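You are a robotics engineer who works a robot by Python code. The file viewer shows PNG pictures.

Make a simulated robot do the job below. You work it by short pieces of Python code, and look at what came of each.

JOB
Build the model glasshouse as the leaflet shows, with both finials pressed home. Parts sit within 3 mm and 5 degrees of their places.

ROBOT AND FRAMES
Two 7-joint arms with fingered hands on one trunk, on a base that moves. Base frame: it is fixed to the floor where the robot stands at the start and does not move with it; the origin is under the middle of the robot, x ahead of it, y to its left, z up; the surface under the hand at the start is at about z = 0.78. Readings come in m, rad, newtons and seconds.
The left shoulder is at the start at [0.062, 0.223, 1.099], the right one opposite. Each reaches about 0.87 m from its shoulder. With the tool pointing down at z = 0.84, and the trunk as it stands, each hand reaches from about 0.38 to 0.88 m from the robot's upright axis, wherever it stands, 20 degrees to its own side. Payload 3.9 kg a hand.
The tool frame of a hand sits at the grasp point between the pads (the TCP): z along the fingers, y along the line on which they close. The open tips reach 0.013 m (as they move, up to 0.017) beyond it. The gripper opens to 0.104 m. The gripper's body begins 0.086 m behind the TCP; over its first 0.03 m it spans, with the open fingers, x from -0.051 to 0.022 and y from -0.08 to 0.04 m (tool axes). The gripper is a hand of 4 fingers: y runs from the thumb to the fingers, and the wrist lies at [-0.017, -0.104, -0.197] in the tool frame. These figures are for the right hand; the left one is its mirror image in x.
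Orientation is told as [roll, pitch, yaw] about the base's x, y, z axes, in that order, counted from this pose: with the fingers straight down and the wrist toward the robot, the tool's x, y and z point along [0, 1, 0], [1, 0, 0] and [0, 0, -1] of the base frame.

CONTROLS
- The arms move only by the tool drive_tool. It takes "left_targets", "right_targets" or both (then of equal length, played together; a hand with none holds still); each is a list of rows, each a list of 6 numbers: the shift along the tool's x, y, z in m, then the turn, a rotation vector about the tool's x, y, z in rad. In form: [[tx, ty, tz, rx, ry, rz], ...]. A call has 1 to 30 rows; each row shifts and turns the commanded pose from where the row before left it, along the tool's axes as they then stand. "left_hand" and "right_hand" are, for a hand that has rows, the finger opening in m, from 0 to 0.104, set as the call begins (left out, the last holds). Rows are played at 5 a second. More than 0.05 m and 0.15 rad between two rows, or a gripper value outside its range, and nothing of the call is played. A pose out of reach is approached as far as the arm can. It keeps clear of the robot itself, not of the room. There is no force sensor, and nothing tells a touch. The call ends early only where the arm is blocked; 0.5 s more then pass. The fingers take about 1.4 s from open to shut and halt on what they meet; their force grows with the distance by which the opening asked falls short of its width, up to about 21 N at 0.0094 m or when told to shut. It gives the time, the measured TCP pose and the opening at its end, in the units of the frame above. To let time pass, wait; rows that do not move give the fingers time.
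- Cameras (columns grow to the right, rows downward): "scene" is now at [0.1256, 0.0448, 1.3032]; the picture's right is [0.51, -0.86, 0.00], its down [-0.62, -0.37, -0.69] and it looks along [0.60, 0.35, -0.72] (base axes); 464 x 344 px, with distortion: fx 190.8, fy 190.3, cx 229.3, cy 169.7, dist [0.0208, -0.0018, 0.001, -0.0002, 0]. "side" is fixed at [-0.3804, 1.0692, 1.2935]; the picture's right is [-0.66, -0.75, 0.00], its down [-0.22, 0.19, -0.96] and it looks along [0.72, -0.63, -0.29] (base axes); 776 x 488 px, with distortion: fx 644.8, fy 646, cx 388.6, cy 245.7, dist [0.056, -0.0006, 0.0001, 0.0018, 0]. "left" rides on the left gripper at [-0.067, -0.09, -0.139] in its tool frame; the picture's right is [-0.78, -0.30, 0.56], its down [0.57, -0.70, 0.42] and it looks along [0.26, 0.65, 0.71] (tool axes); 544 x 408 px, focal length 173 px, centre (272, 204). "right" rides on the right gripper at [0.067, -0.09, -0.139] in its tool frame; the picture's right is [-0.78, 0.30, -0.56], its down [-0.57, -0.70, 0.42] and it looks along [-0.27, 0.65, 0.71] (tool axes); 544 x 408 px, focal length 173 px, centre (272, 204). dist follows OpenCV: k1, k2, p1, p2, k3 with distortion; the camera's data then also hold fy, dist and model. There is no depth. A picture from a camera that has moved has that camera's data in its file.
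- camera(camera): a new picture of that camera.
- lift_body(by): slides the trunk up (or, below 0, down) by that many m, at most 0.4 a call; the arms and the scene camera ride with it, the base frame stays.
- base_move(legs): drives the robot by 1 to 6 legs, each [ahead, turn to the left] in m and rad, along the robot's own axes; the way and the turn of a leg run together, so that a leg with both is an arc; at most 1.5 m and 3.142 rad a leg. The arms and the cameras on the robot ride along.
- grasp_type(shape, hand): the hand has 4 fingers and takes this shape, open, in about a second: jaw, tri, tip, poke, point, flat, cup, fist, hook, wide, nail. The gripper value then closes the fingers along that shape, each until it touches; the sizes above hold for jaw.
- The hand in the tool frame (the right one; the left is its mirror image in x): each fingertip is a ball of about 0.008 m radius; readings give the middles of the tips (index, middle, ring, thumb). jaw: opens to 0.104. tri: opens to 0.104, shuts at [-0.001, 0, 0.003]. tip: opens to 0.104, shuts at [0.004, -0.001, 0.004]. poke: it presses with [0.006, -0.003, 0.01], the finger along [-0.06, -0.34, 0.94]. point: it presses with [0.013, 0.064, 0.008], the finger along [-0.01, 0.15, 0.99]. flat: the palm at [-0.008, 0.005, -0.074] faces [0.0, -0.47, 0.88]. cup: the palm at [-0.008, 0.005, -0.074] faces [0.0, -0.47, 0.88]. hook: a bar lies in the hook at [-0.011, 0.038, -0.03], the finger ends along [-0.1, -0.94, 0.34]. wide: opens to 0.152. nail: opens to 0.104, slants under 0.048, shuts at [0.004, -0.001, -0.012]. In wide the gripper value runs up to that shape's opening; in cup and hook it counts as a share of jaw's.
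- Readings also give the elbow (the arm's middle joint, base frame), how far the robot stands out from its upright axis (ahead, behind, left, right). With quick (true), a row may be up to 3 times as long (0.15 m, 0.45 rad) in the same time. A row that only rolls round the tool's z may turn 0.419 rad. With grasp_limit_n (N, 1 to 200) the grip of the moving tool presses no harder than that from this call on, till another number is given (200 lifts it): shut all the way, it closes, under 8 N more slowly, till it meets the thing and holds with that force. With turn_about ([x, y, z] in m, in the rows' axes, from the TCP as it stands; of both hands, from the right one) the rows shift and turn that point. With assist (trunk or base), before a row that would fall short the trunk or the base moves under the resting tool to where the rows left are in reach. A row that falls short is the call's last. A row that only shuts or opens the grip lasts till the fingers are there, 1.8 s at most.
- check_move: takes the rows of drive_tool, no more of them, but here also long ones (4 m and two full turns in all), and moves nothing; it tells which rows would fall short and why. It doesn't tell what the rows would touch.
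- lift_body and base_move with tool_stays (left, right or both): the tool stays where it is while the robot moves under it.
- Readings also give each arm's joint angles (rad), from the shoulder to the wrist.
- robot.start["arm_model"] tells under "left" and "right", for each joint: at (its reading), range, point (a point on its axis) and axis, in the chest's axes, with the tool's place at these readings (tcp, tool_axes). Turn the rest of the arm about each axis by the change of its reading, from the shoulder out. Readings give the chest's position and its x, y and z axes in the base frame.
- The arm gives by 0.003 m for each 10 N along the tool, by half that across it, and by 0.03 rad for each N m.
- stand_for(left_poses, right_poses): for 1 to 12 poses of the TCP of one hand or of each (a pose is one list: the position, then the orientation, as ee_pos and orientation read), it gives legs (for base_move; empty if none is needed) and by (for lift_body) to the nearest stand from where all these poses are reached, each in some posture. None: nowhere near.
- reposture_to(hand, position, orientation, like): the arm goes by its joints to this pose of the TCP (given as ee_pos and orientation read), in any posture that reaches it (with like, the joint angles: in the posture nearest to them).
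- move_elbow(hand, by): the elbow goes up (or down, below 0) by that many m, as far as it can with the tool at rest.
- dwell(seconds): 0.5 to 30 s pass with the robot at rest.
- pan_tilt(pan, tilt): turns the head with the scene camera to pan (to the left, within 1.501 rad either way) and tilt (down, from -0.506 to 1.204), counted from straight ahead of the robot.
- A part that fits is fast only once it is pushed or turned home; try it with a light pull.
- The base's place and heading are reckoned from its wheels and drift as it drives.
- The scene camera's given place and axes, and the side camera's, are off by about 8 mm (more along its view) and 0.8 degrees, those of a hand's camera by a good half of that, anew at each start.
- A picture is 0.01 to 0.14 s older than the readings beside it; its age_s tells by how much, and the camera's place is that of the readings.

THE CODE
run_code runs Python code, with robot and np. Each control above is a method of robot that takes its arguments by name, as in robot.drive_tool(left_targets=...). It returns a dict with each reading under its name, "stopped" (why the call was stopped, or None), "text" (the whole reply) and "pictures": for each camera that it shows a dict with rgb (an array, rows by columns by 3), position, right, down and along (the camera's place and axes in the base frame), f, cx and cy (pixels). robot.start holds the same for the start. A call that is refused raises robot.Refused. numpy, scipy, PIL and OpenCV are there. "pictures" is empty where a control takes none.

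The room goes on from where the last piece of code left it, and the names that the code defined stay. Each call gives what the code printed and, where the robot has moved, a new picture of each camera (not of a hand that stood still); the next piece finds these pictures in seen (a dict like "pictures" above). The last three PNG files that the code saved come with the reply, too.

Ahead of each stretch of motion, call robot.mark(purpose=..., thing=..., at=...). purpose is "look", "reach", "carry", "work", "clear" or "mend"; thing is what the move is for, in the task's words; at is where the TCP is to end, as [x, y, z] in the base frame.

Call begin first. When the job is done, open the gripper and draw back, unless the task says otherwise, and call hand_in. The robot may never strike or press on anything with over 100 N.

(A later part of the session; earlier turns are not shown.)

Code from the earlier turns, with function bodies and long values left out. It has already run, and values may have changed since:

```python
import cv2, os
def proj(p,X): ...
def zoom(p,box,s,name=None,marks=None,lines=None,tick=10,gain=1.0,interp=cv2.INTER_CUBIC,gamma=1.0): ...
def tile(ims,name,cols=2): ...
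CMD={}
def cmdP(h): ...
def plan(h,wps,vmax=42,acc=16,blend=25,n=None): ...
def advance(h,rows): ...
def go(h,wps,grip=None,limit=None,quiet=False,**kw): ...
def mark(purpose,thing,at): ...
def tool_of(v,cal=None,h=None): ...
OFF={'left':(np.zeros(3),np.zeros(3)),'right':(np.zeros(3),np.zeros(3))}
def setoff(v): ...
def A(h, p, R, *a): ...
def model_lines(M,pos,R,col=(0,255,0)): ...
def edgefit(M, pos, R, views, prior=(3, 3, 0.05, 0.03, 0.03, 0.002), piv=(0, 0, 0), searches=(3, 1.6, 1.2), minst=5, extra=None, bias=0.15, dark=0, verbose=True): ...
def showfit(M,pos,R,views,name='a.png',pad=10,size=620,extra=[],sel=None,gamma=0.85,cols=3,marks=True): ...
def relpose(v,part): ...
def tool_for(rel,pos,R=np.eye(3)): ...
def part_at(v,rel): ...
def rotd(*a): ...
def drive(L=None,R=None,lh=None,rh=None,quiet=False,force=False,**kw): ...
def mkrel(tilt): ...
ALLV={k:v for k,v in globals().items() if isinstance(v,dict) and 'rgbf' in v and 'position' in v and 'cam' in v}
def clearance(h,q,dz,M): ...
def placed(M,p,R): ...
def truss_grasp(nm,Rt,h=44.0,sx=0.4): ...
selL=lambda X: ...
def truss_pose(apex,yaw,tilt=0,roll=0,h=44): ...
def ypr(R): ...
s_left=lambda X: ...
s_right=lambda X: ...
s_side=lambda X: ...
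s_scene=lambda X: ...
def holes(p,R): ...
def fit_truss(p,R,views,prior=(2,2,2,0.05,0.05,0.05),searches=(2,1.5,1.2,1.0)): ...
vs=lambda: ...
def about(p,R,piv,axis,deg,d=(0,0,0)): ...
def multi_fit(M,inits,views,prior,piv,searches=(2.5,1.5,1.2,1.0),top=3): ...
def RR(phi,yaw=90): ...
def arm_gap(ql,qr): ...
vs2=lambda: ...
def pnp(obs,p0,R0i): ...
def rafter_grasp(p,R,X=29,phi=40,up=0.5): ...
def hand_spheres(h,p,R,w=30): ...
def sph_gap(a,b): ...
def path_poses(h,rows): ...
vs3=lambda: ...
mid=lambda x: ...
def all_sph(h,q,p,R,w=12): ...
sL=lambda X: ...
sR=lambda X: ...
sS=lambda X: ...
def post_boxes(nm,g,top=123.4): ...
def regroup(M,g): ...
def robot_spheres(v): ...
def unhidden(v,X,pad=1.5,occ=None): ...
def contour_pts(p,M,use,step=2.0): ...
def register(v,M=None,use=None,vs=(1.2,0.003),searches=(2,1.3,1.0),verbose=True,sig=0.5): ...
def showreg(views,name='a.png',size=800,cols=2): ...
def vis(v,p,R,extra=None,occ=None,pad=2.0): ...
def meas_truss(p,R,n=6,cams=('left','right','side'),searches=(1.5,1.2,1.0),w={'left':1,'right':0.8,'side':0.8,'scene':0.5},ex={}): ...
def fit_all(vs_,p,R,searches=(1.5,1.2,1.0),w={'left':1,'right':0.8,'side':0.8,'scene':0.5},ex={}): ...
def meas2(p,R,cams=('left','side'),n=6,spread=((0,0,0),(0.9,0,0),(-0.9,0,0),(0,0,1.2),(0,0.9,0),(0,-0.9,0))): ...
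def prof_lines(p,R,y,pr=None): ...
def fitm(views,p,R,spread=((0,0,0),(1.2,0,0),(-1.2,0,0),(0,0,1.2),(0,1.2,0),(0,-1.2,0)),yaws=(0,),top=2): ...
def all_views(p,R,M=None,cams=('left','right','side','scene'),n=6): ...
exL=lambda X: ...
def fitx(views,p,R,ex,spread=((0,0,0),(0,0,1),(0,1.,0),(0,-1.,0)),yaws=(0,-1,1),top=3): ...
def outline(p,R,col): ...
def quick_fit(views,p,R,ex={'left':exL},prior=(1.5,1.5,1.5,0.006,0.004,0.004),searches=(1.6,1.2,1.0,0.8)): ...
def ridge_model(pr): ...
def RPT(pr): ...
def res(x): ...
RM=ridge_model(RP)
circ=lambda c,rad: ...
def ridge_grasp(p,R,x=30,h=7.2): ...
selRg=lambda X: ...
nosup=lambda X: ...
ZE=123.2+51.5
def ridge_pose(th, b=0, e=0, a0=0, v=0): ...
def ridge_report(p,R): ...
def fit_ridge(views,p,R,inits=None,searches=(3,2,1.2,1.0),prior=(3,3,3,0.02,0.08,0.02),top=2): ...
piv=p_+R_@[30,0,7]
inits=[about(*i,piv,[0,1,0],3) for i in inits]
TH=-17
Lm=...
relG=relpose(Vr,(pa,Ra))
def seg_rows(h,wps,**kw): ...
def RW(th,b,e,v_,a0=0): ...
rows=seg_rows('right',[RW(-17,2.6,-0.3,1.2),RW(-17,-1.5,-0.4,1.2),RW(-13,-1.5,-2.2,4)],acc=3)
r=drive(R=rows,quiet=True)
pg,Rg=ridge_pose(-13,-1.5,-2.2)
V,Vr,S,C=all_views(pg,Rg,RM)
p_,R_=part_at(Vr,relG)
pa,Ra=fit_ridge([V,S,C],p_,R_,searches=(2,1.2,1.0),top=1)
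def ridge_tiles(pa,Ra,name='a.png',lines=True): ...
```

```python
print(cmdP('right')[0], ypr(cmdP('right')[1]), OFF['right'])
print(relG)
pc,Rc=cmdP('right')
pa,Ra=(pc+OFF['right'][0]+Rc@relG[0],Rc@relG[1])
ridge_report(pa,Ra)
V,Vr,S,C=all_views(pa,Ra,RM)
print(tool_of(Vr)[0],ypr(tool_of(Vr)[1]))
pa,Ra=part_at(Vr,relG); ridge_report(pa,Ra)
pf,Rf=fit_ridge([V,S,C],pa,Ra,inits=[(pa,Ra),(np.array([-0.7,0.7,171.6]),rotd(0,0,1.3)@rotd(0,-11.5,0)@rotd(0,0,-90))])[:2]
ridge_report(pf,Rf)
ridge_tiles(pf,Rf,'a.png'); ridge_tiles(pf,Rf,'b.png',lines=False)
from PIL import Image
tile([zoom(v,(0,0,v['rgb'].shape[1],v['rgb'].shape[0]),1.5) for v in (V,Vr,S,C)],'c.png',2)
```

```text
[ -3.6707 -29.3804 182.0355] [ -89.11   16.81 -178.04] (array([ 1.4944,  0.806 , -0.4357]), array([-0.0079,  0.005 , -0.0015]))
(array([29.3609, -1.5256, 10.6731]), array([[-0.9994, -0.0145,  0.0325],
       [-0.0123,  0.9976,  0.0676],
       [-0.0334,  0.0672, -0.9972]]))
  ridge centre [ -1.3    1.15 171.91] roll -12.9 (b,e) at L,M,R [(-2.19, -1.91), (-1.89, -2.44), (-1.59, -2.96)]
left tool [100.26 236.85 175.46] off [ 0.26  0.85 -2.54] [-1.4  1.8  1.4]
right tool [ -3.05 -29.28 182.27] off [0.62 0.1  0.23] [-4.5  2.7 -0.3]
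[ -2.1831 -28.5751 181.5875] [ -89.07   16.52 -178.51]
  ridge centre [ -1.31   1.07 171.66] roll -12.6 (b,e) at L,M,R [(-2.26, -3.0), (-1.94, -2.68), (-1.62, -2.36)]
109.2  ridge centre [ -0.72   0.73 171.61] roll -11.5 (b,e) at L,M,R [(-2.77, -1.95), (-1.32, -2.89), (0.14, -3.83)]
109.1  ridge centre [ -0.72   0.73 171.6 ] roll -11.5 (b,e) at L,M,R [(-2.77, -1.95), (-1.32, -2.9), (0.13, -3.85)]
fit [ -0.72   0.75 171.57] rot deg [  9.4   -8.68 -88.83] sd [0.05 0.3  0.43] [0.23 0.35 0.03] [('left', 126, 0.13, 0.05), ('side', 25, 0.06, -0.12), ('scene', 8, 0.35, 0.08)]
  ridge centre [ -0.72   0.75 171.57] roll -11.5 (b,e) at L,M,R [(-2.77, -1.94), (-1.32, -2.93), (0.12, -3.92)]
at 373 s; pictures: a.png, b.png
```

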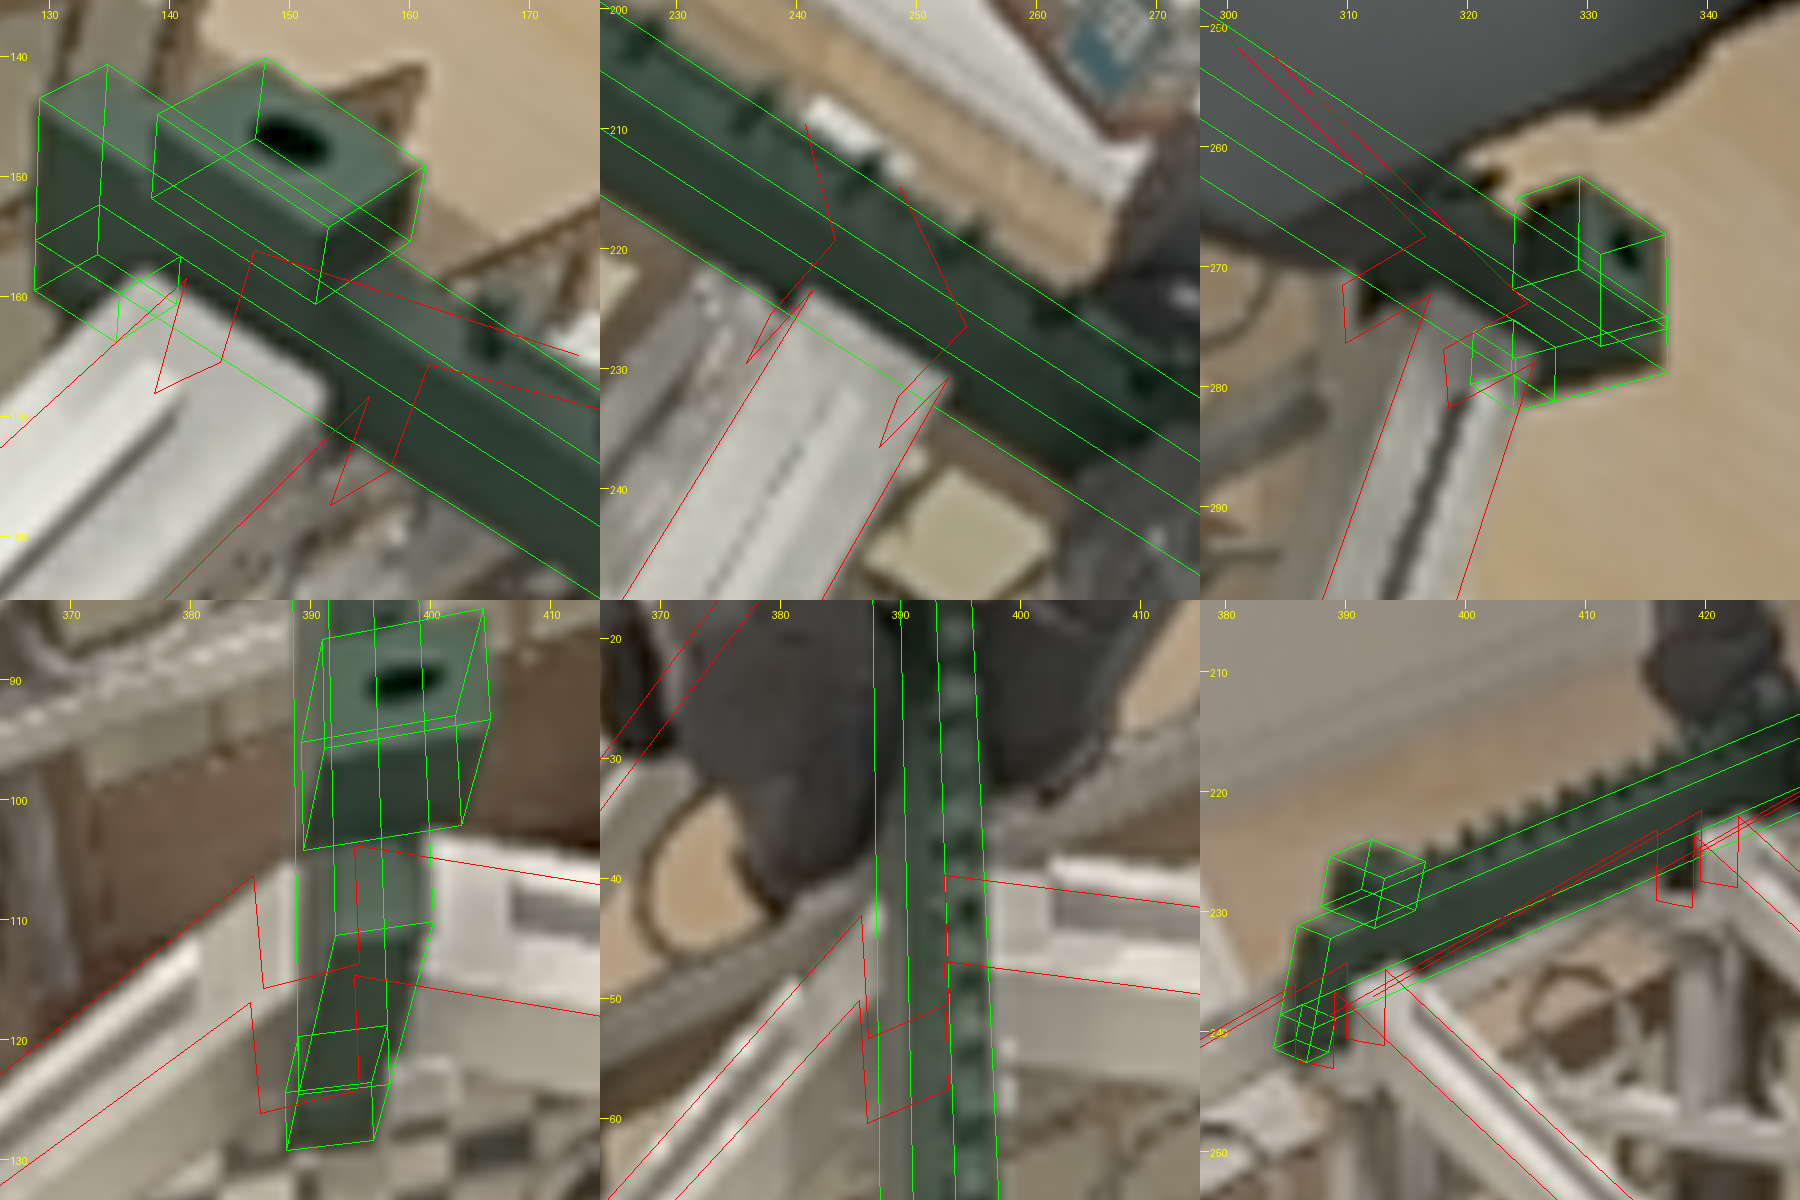

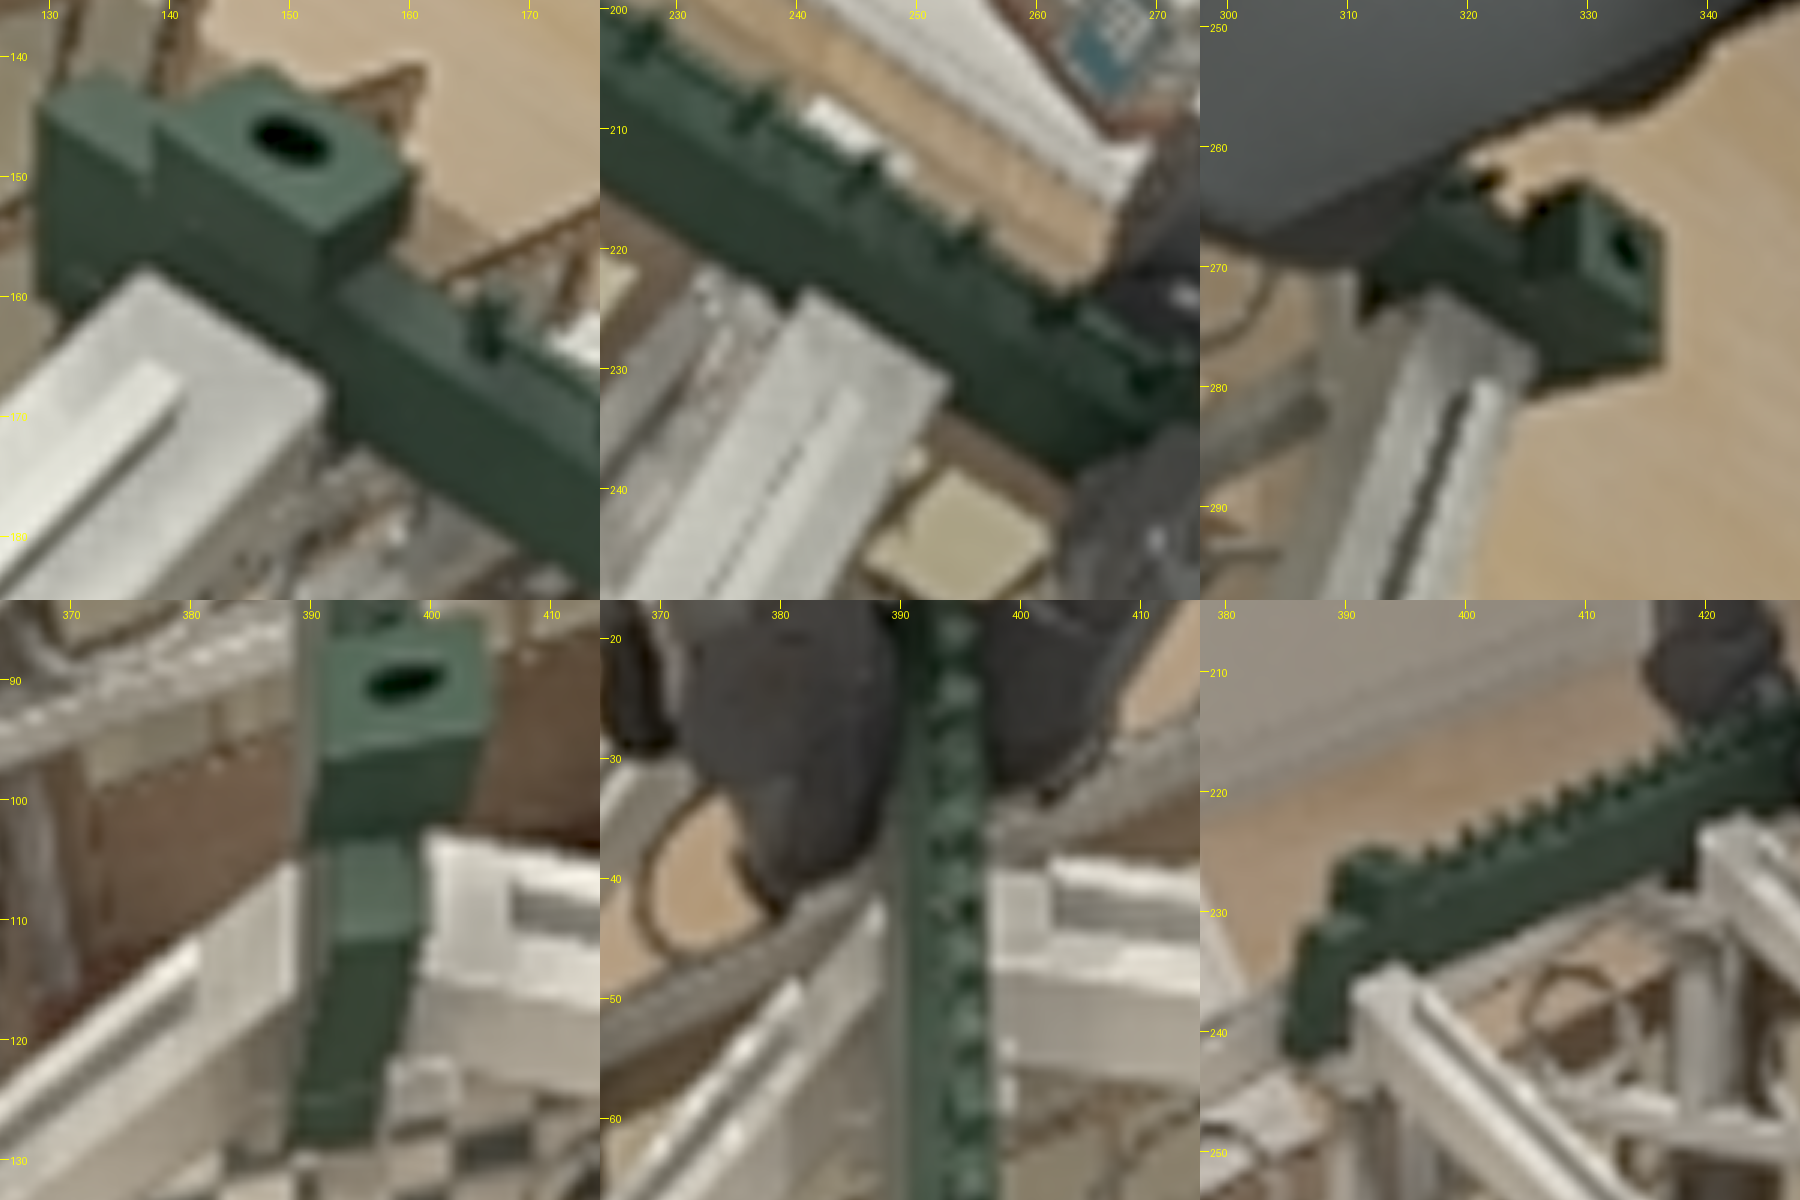

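```python
OFF['right']=(np.array([1.49,0.8,-0.44]),np.array([-0.0079,0.005,-0.0015]))
pc,Rc=cmdP('right'); pt_=pc+OFF['right'][0]; Rt_=cv2.Rodrigues(OFF['right'][1])[0]@Rc
relG_old=relG
relG=(Rt_.T@(pf-pt_),Rt_.T@Rf); print(relG)
wps=[RW(-6,-0.3,-3.4,8),RW(-1.5,0,-5.5,8)]
for w in wps: print(np.round(w[0],2),ypr(w[1]))
rows=seg_rows('right',wps,acc=3); print(len(rows))
print(np.round(np.array(rows)*[1000,1000,1000,57.3,57.3,57.3],2))
print(robot.check_move(right_targets=rows)['text'])
```

```text
(array([29.028 , -0.9939, 10.9208]), array([[-0.9998, -0.0044,  0.0198],
       [-0.0027,  0.9962,  0.0868],
       [-0.0201,  0.0867, -0.996 ]]))
[ -2.35 -30.04 182.08] [ -89.84   11.27 -178.42]
[ -1.45 -30.04 180.03] [ -89.81    6.77 -178.41]
13
[[-0.03  0.05  0.01  0.23 -0.02  0.04]
 [-0.09  0.16  0.04  0.7  -0.07  0.11]
 [-0.14  0.27  0.06  1.16 -0.12  0.18]
 [-0.17  0.31  0.07  1.34 -0.14  0.21]
 [-0.14  0.27  0.05  1.16 -0.12  0.18]
 [-0.08  0.16  0.03  0.7  -0.07  0.11]
 [-0.03  0.05  0.01  0.23 -0.02  0.04]
 [-0.    0.03  0.12  0.25  0.    0.01]
 [-0.01  0.08  0.36  0.75  0.    0.02]
 [-0.02  0.14  0.6   1.25  0.    0.02]
 [-0.02  0.16  0.6   1.25  0.    0.02]
 [-0.01  0.1   0.36  0.75  0.    0.02]
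 [-0.    0.04  0.12  0.25  0.    0.01]]
every row is in reach
right fingertips at the last pose, as now bent (base frame): [[0.478, 0.236, 0.988], [0.484, 0.219, 0.988], [0.471, 0.194, 1.054], [0.465, 0.225, 0.988]]
at 373 s; pictures: scene, side
```

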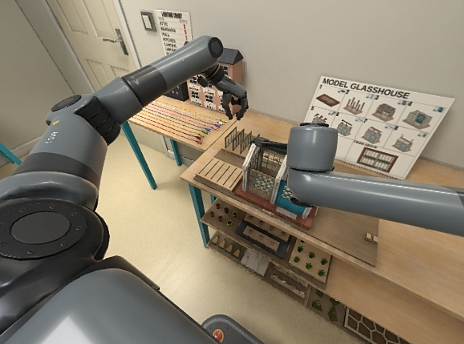

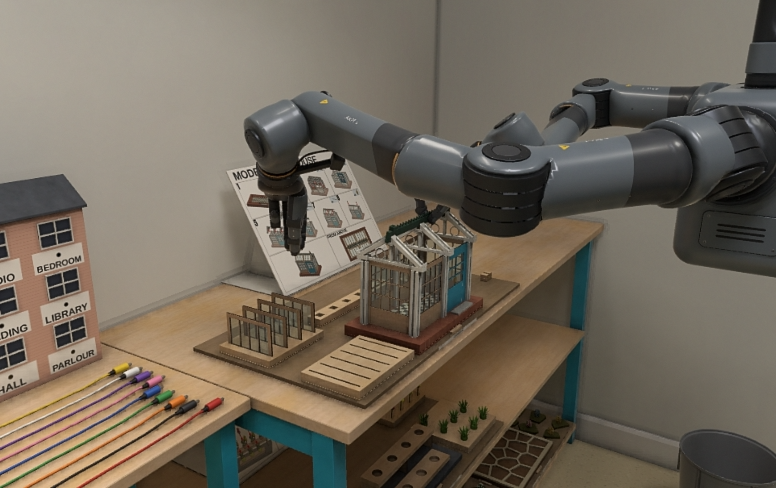

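```python
mark('carry','ridge',wps[-1][0])
drive(R=rows)
pc,Rc=cmdP('right'); pa,Ra=(pc+OFF['right'][0]+Rc@relG[0],Rc@relG[1])
V,Vr,S,C=all_views(pa,Ra,RM)
pa,Ra=part_at(Vr,relG); ridge_report(pa,Ra)
pf,Rf=fit_ridge([V,S,C],pa,Ra,inits=[(pa,Ra),ridge_pose(-1.5,0,-5.5)])[:2]
ridge_report(pf,Rf)
ridge_tiles(pf,Rf,'a.png'); ridge_tiles(pf,Rf,'b.png',lines=False)
```

```text
t 375.4 stopped None chest z 1.1602
  left cmd [100. 236. 178.] read-cmd [ 0.4 -0.1 -3.4] mrad [-2.  1.  0.] grip 0.0094 q [ 0.99  1.18 -0.7   1.32  1.79 -1.24 -0.64]
  right cmd [ -1.4 -30.  180. ] read-cmd [-0.1  1.4 -1. ] mrad [ 1. -2. -3.] grip 0.0014 q [ 1.51  0.65 -1.43  1.95  0.78 -1.44  1.72]
left tool [100.2  236.51 174.82] off [ 0.2   0.51 -3.18] [-1.9  1.   1.2]
right tool [ -1.08 -29.49 179.82] off [ 0.37  0.55 -0.22] [ 0.7 -3.4 -2.7]
  ridge centre [  0.18   0.09 168.76] roll -1.8 (b,e) at L,M,R [(0.24, -5.22), (-0.0, -5.94), (-0.24, -6.66)]
130.4  ridge centre [  0.08  -0.35 168.75] roll -2.5 (b,e) at L,M,R [(-0.39, -5.09), (-0.18, -5.95), (0.03, -6.8)]
120.6  ridge centre [  0.06  -0.36 168.78] roll -2.4 (b,e) at L,M,R [(-0.39, -5.11), (-0.19, -5.92), (0.01, -6.73)]
fit [  0.08  -0.35 168.75] rot deg [  2.33  -1.6  -89.86] sd [0.06 0.27 0.32] [0.17 0.29 0.03] [('left', 139, 0.11, 0.1), ('side', 27, 0.13, -0.09), ('scene', 23, 0.15, -0.09)]
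  ridge centre [  0.08  -0.35 168.75] roll -2.5 (b,e) at L,M,R [(-0.39, -5.09), (-0.18, -5.95), (0.03, -6.8)]
at 375 s; pictures: scene, right, side, a.png, b.png
```

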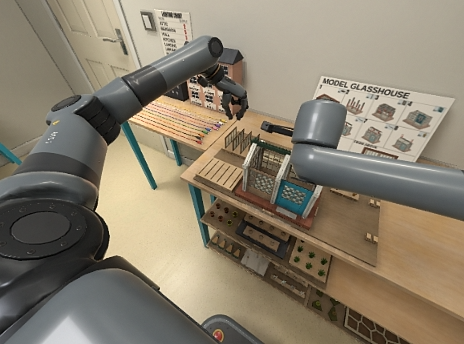

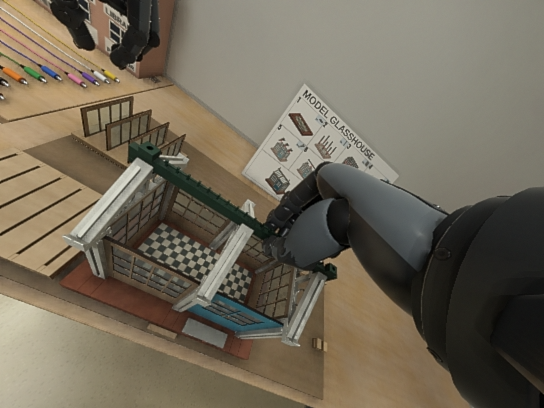

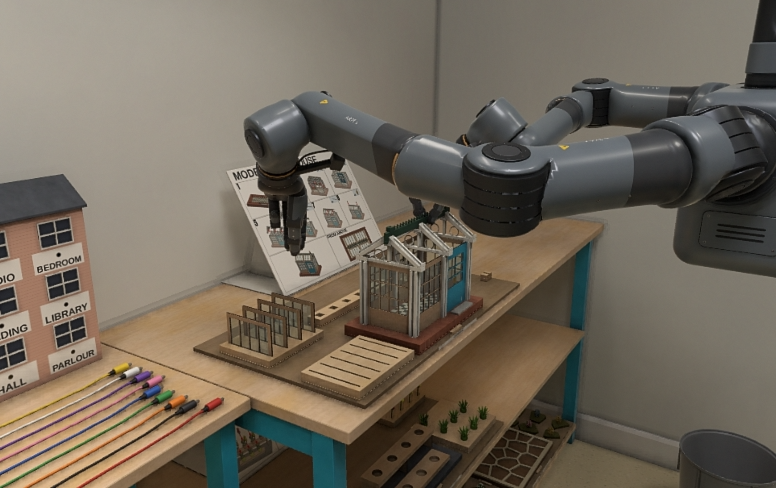

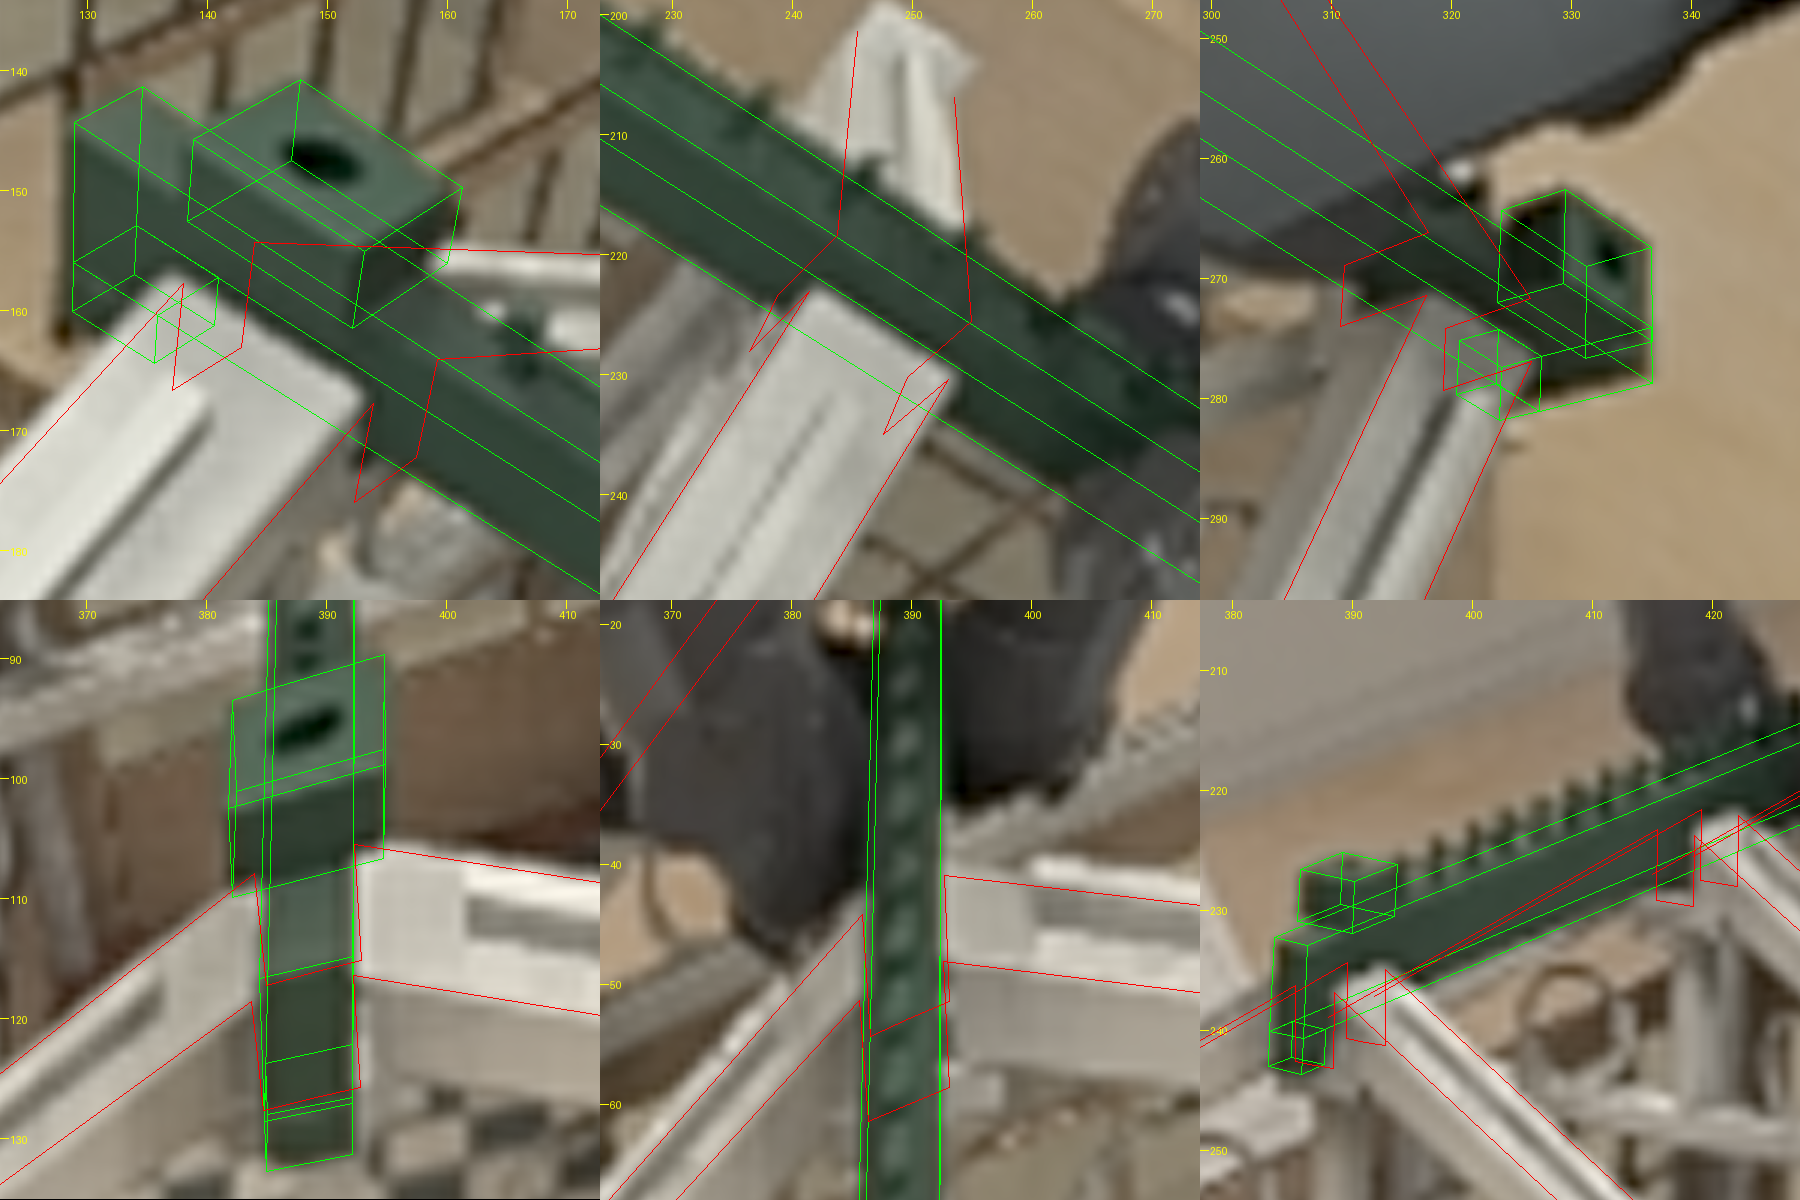

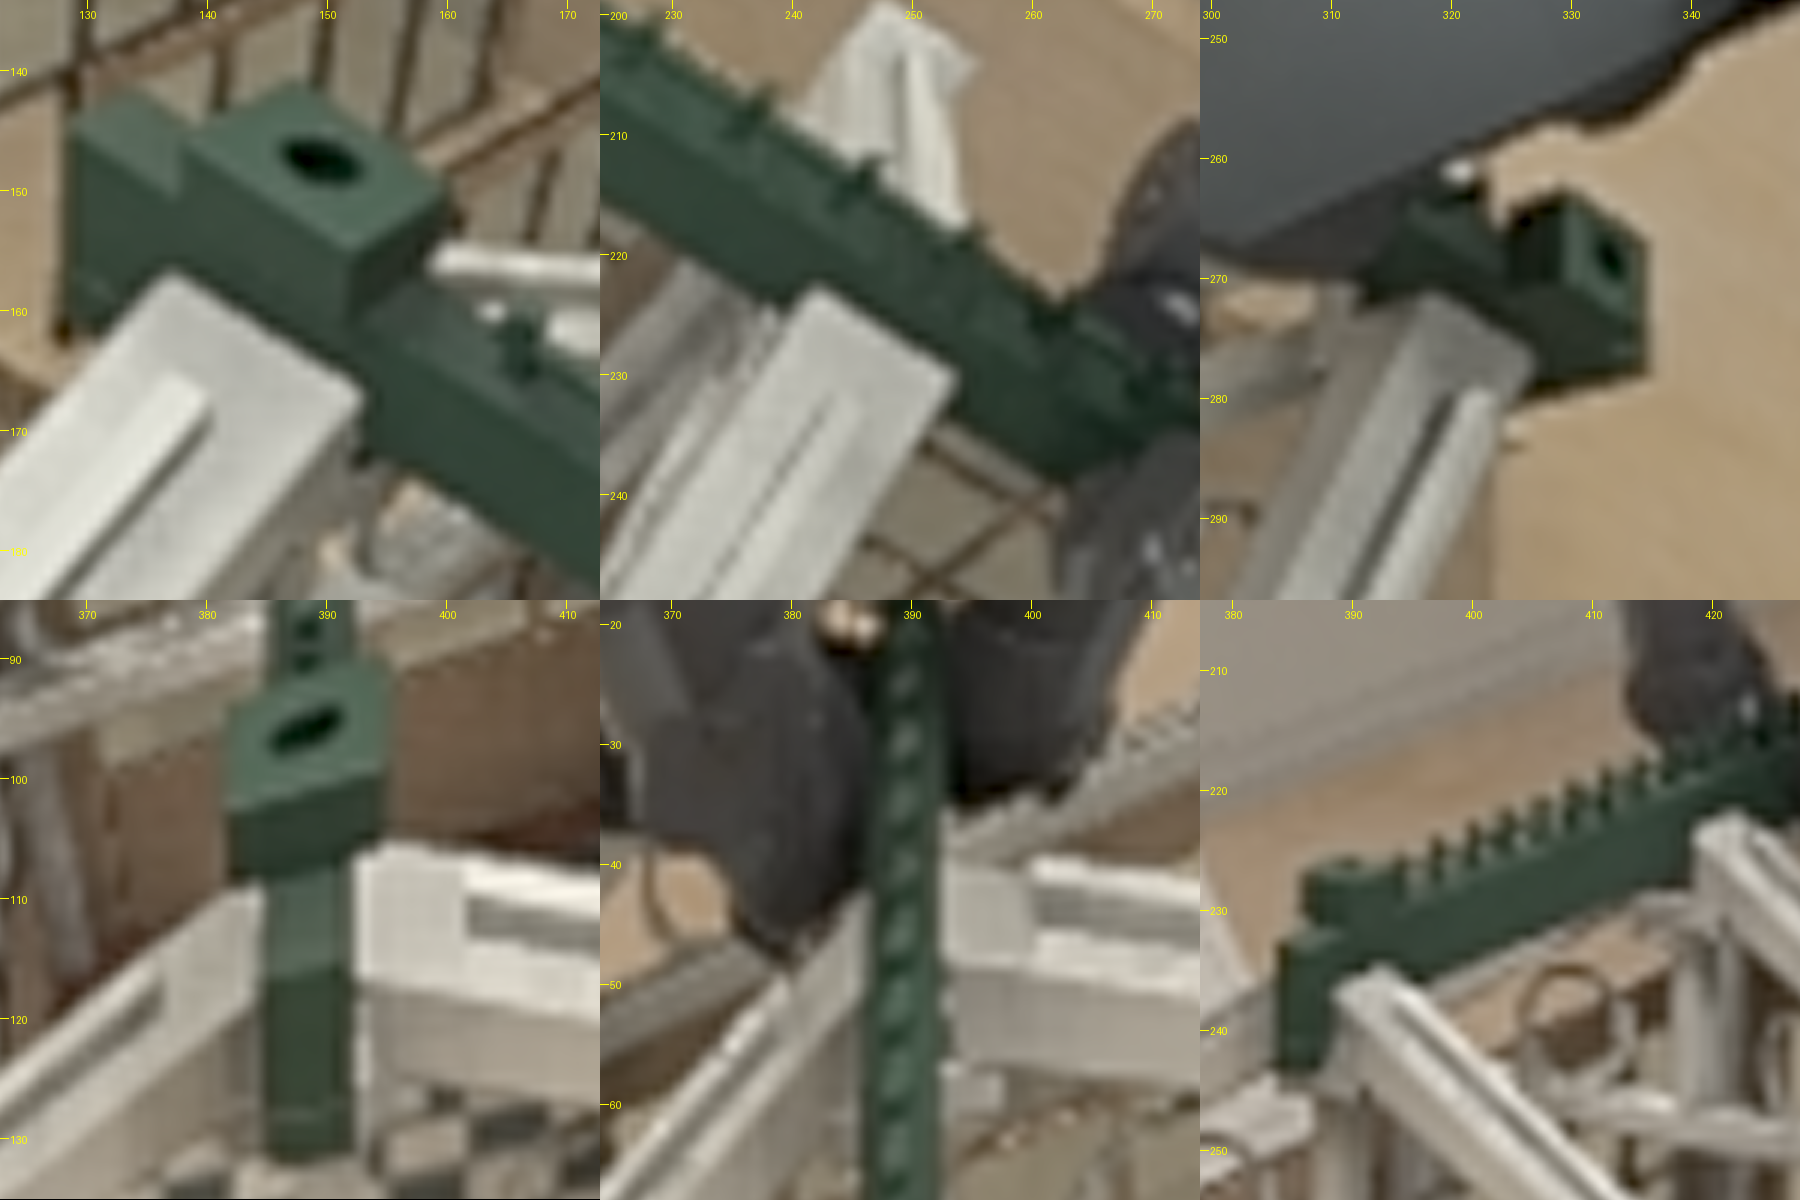

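```python
relG=relpose(Vr,(pf,Rf)); 
OFF['right']=(np.array([0.6,0.55,-0.25]),np.array([0.0,-0.002,-0.002]))
wps=[RW(0,0,-10.6,8)]
print(np.round(wps[0][0],2),ypr(wps[0][1]))
rows=seg_rows('right',wps,acc=3)
mark('carry','ridge',wps[-1][0])
drive(R=rows)
pc,Rc=cmdP('right'); pa,Ra=(pc+OFF['right'][0]+Rc@relG[0],Rc@relG[1])
V,Vr,S,C=all_views(pa,Ra,RM)
pa,Ra=part_at(Vr,relG); ridge_report(pa,Ra)
pf,Rf=fit_ridge([V,S,C],pa,Ra,inits=[(pa,Ra),ridge_pose(0,0,-9.5)])[:2]
ridge_report(pf,Rf)
ridge_tiles(pf,Rf,'a.png'); ridge_tiles(pf,Rf,'b.png',lines=False)
```

```text
[ -0.32 -29.34 174.78] [ -89.97    4.15 -178.94]
t 376.8 stopped None chest z 1.1602
  left cmd [100. 236. 178.] read-cmd [ 0.3 -0.2 -3.3] mrad [-0.  2.  0.] grip 0.0094 q [ 0.99  1.18 -0.7   1.32  1.79 -1.24 -0.64]
  right cmd [ -0.3 -29.3 174.8] read-cmd [ 1.3 -0.8  0.4] mrad [-4. -5.  2.] grip 0.0014 q [ 1.51  0.64 -1.42  1.92  0.83 -1.44  1.68]
left tool [100.32 236.52 175.07] off [ 0.32  0.52 -2.93] [-1.9  1.1  0.6]
right tool [  0.87 -29.86 175.28] off [ 1.18 -0.52  0.5 ] [-2.6 -3.8  0.7]
  ridge centre [  0.9   -0.55 164.56] roll -0.0 (b,e) at L,M,R [(0.77, -10.72), (0.9, -10.14), (1.02, -9.57)]
117.8  ridge centre [ -0.17   0.13 164.98] roll -0.8 (b,e) at L,M,R [(-0.75, -9.32), (-0.29, -9.72), (0.17, -10.12)]
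117.8  ridge centre [ -0.17   0.16 164.99] roll -0.7 (b,e) at L,M,R [(-0.76, -9.29), (-0.29, -9.71), (0.17, -10.13)]
fit [ -0.17   0.18 164.98] rot deg [  0.76  -0.38 -89.74] sd [0.05 0.34 0.32] [0.17 0.31 0.03] [('left', 129, 0.13, 0.08), ('side', 28, 0.23, 0.0), ('scene', 24, 0.14, 0.08)]
  ridge centre [ -0.17   0.18 164.98] roll -0.7 (b,e) at L,M,R [(-0.76, -9.27), (-0.29, -9.72), (0.17, -10.16)]
at 377 s; pictures: scene, right, side, a.png, b.png
```

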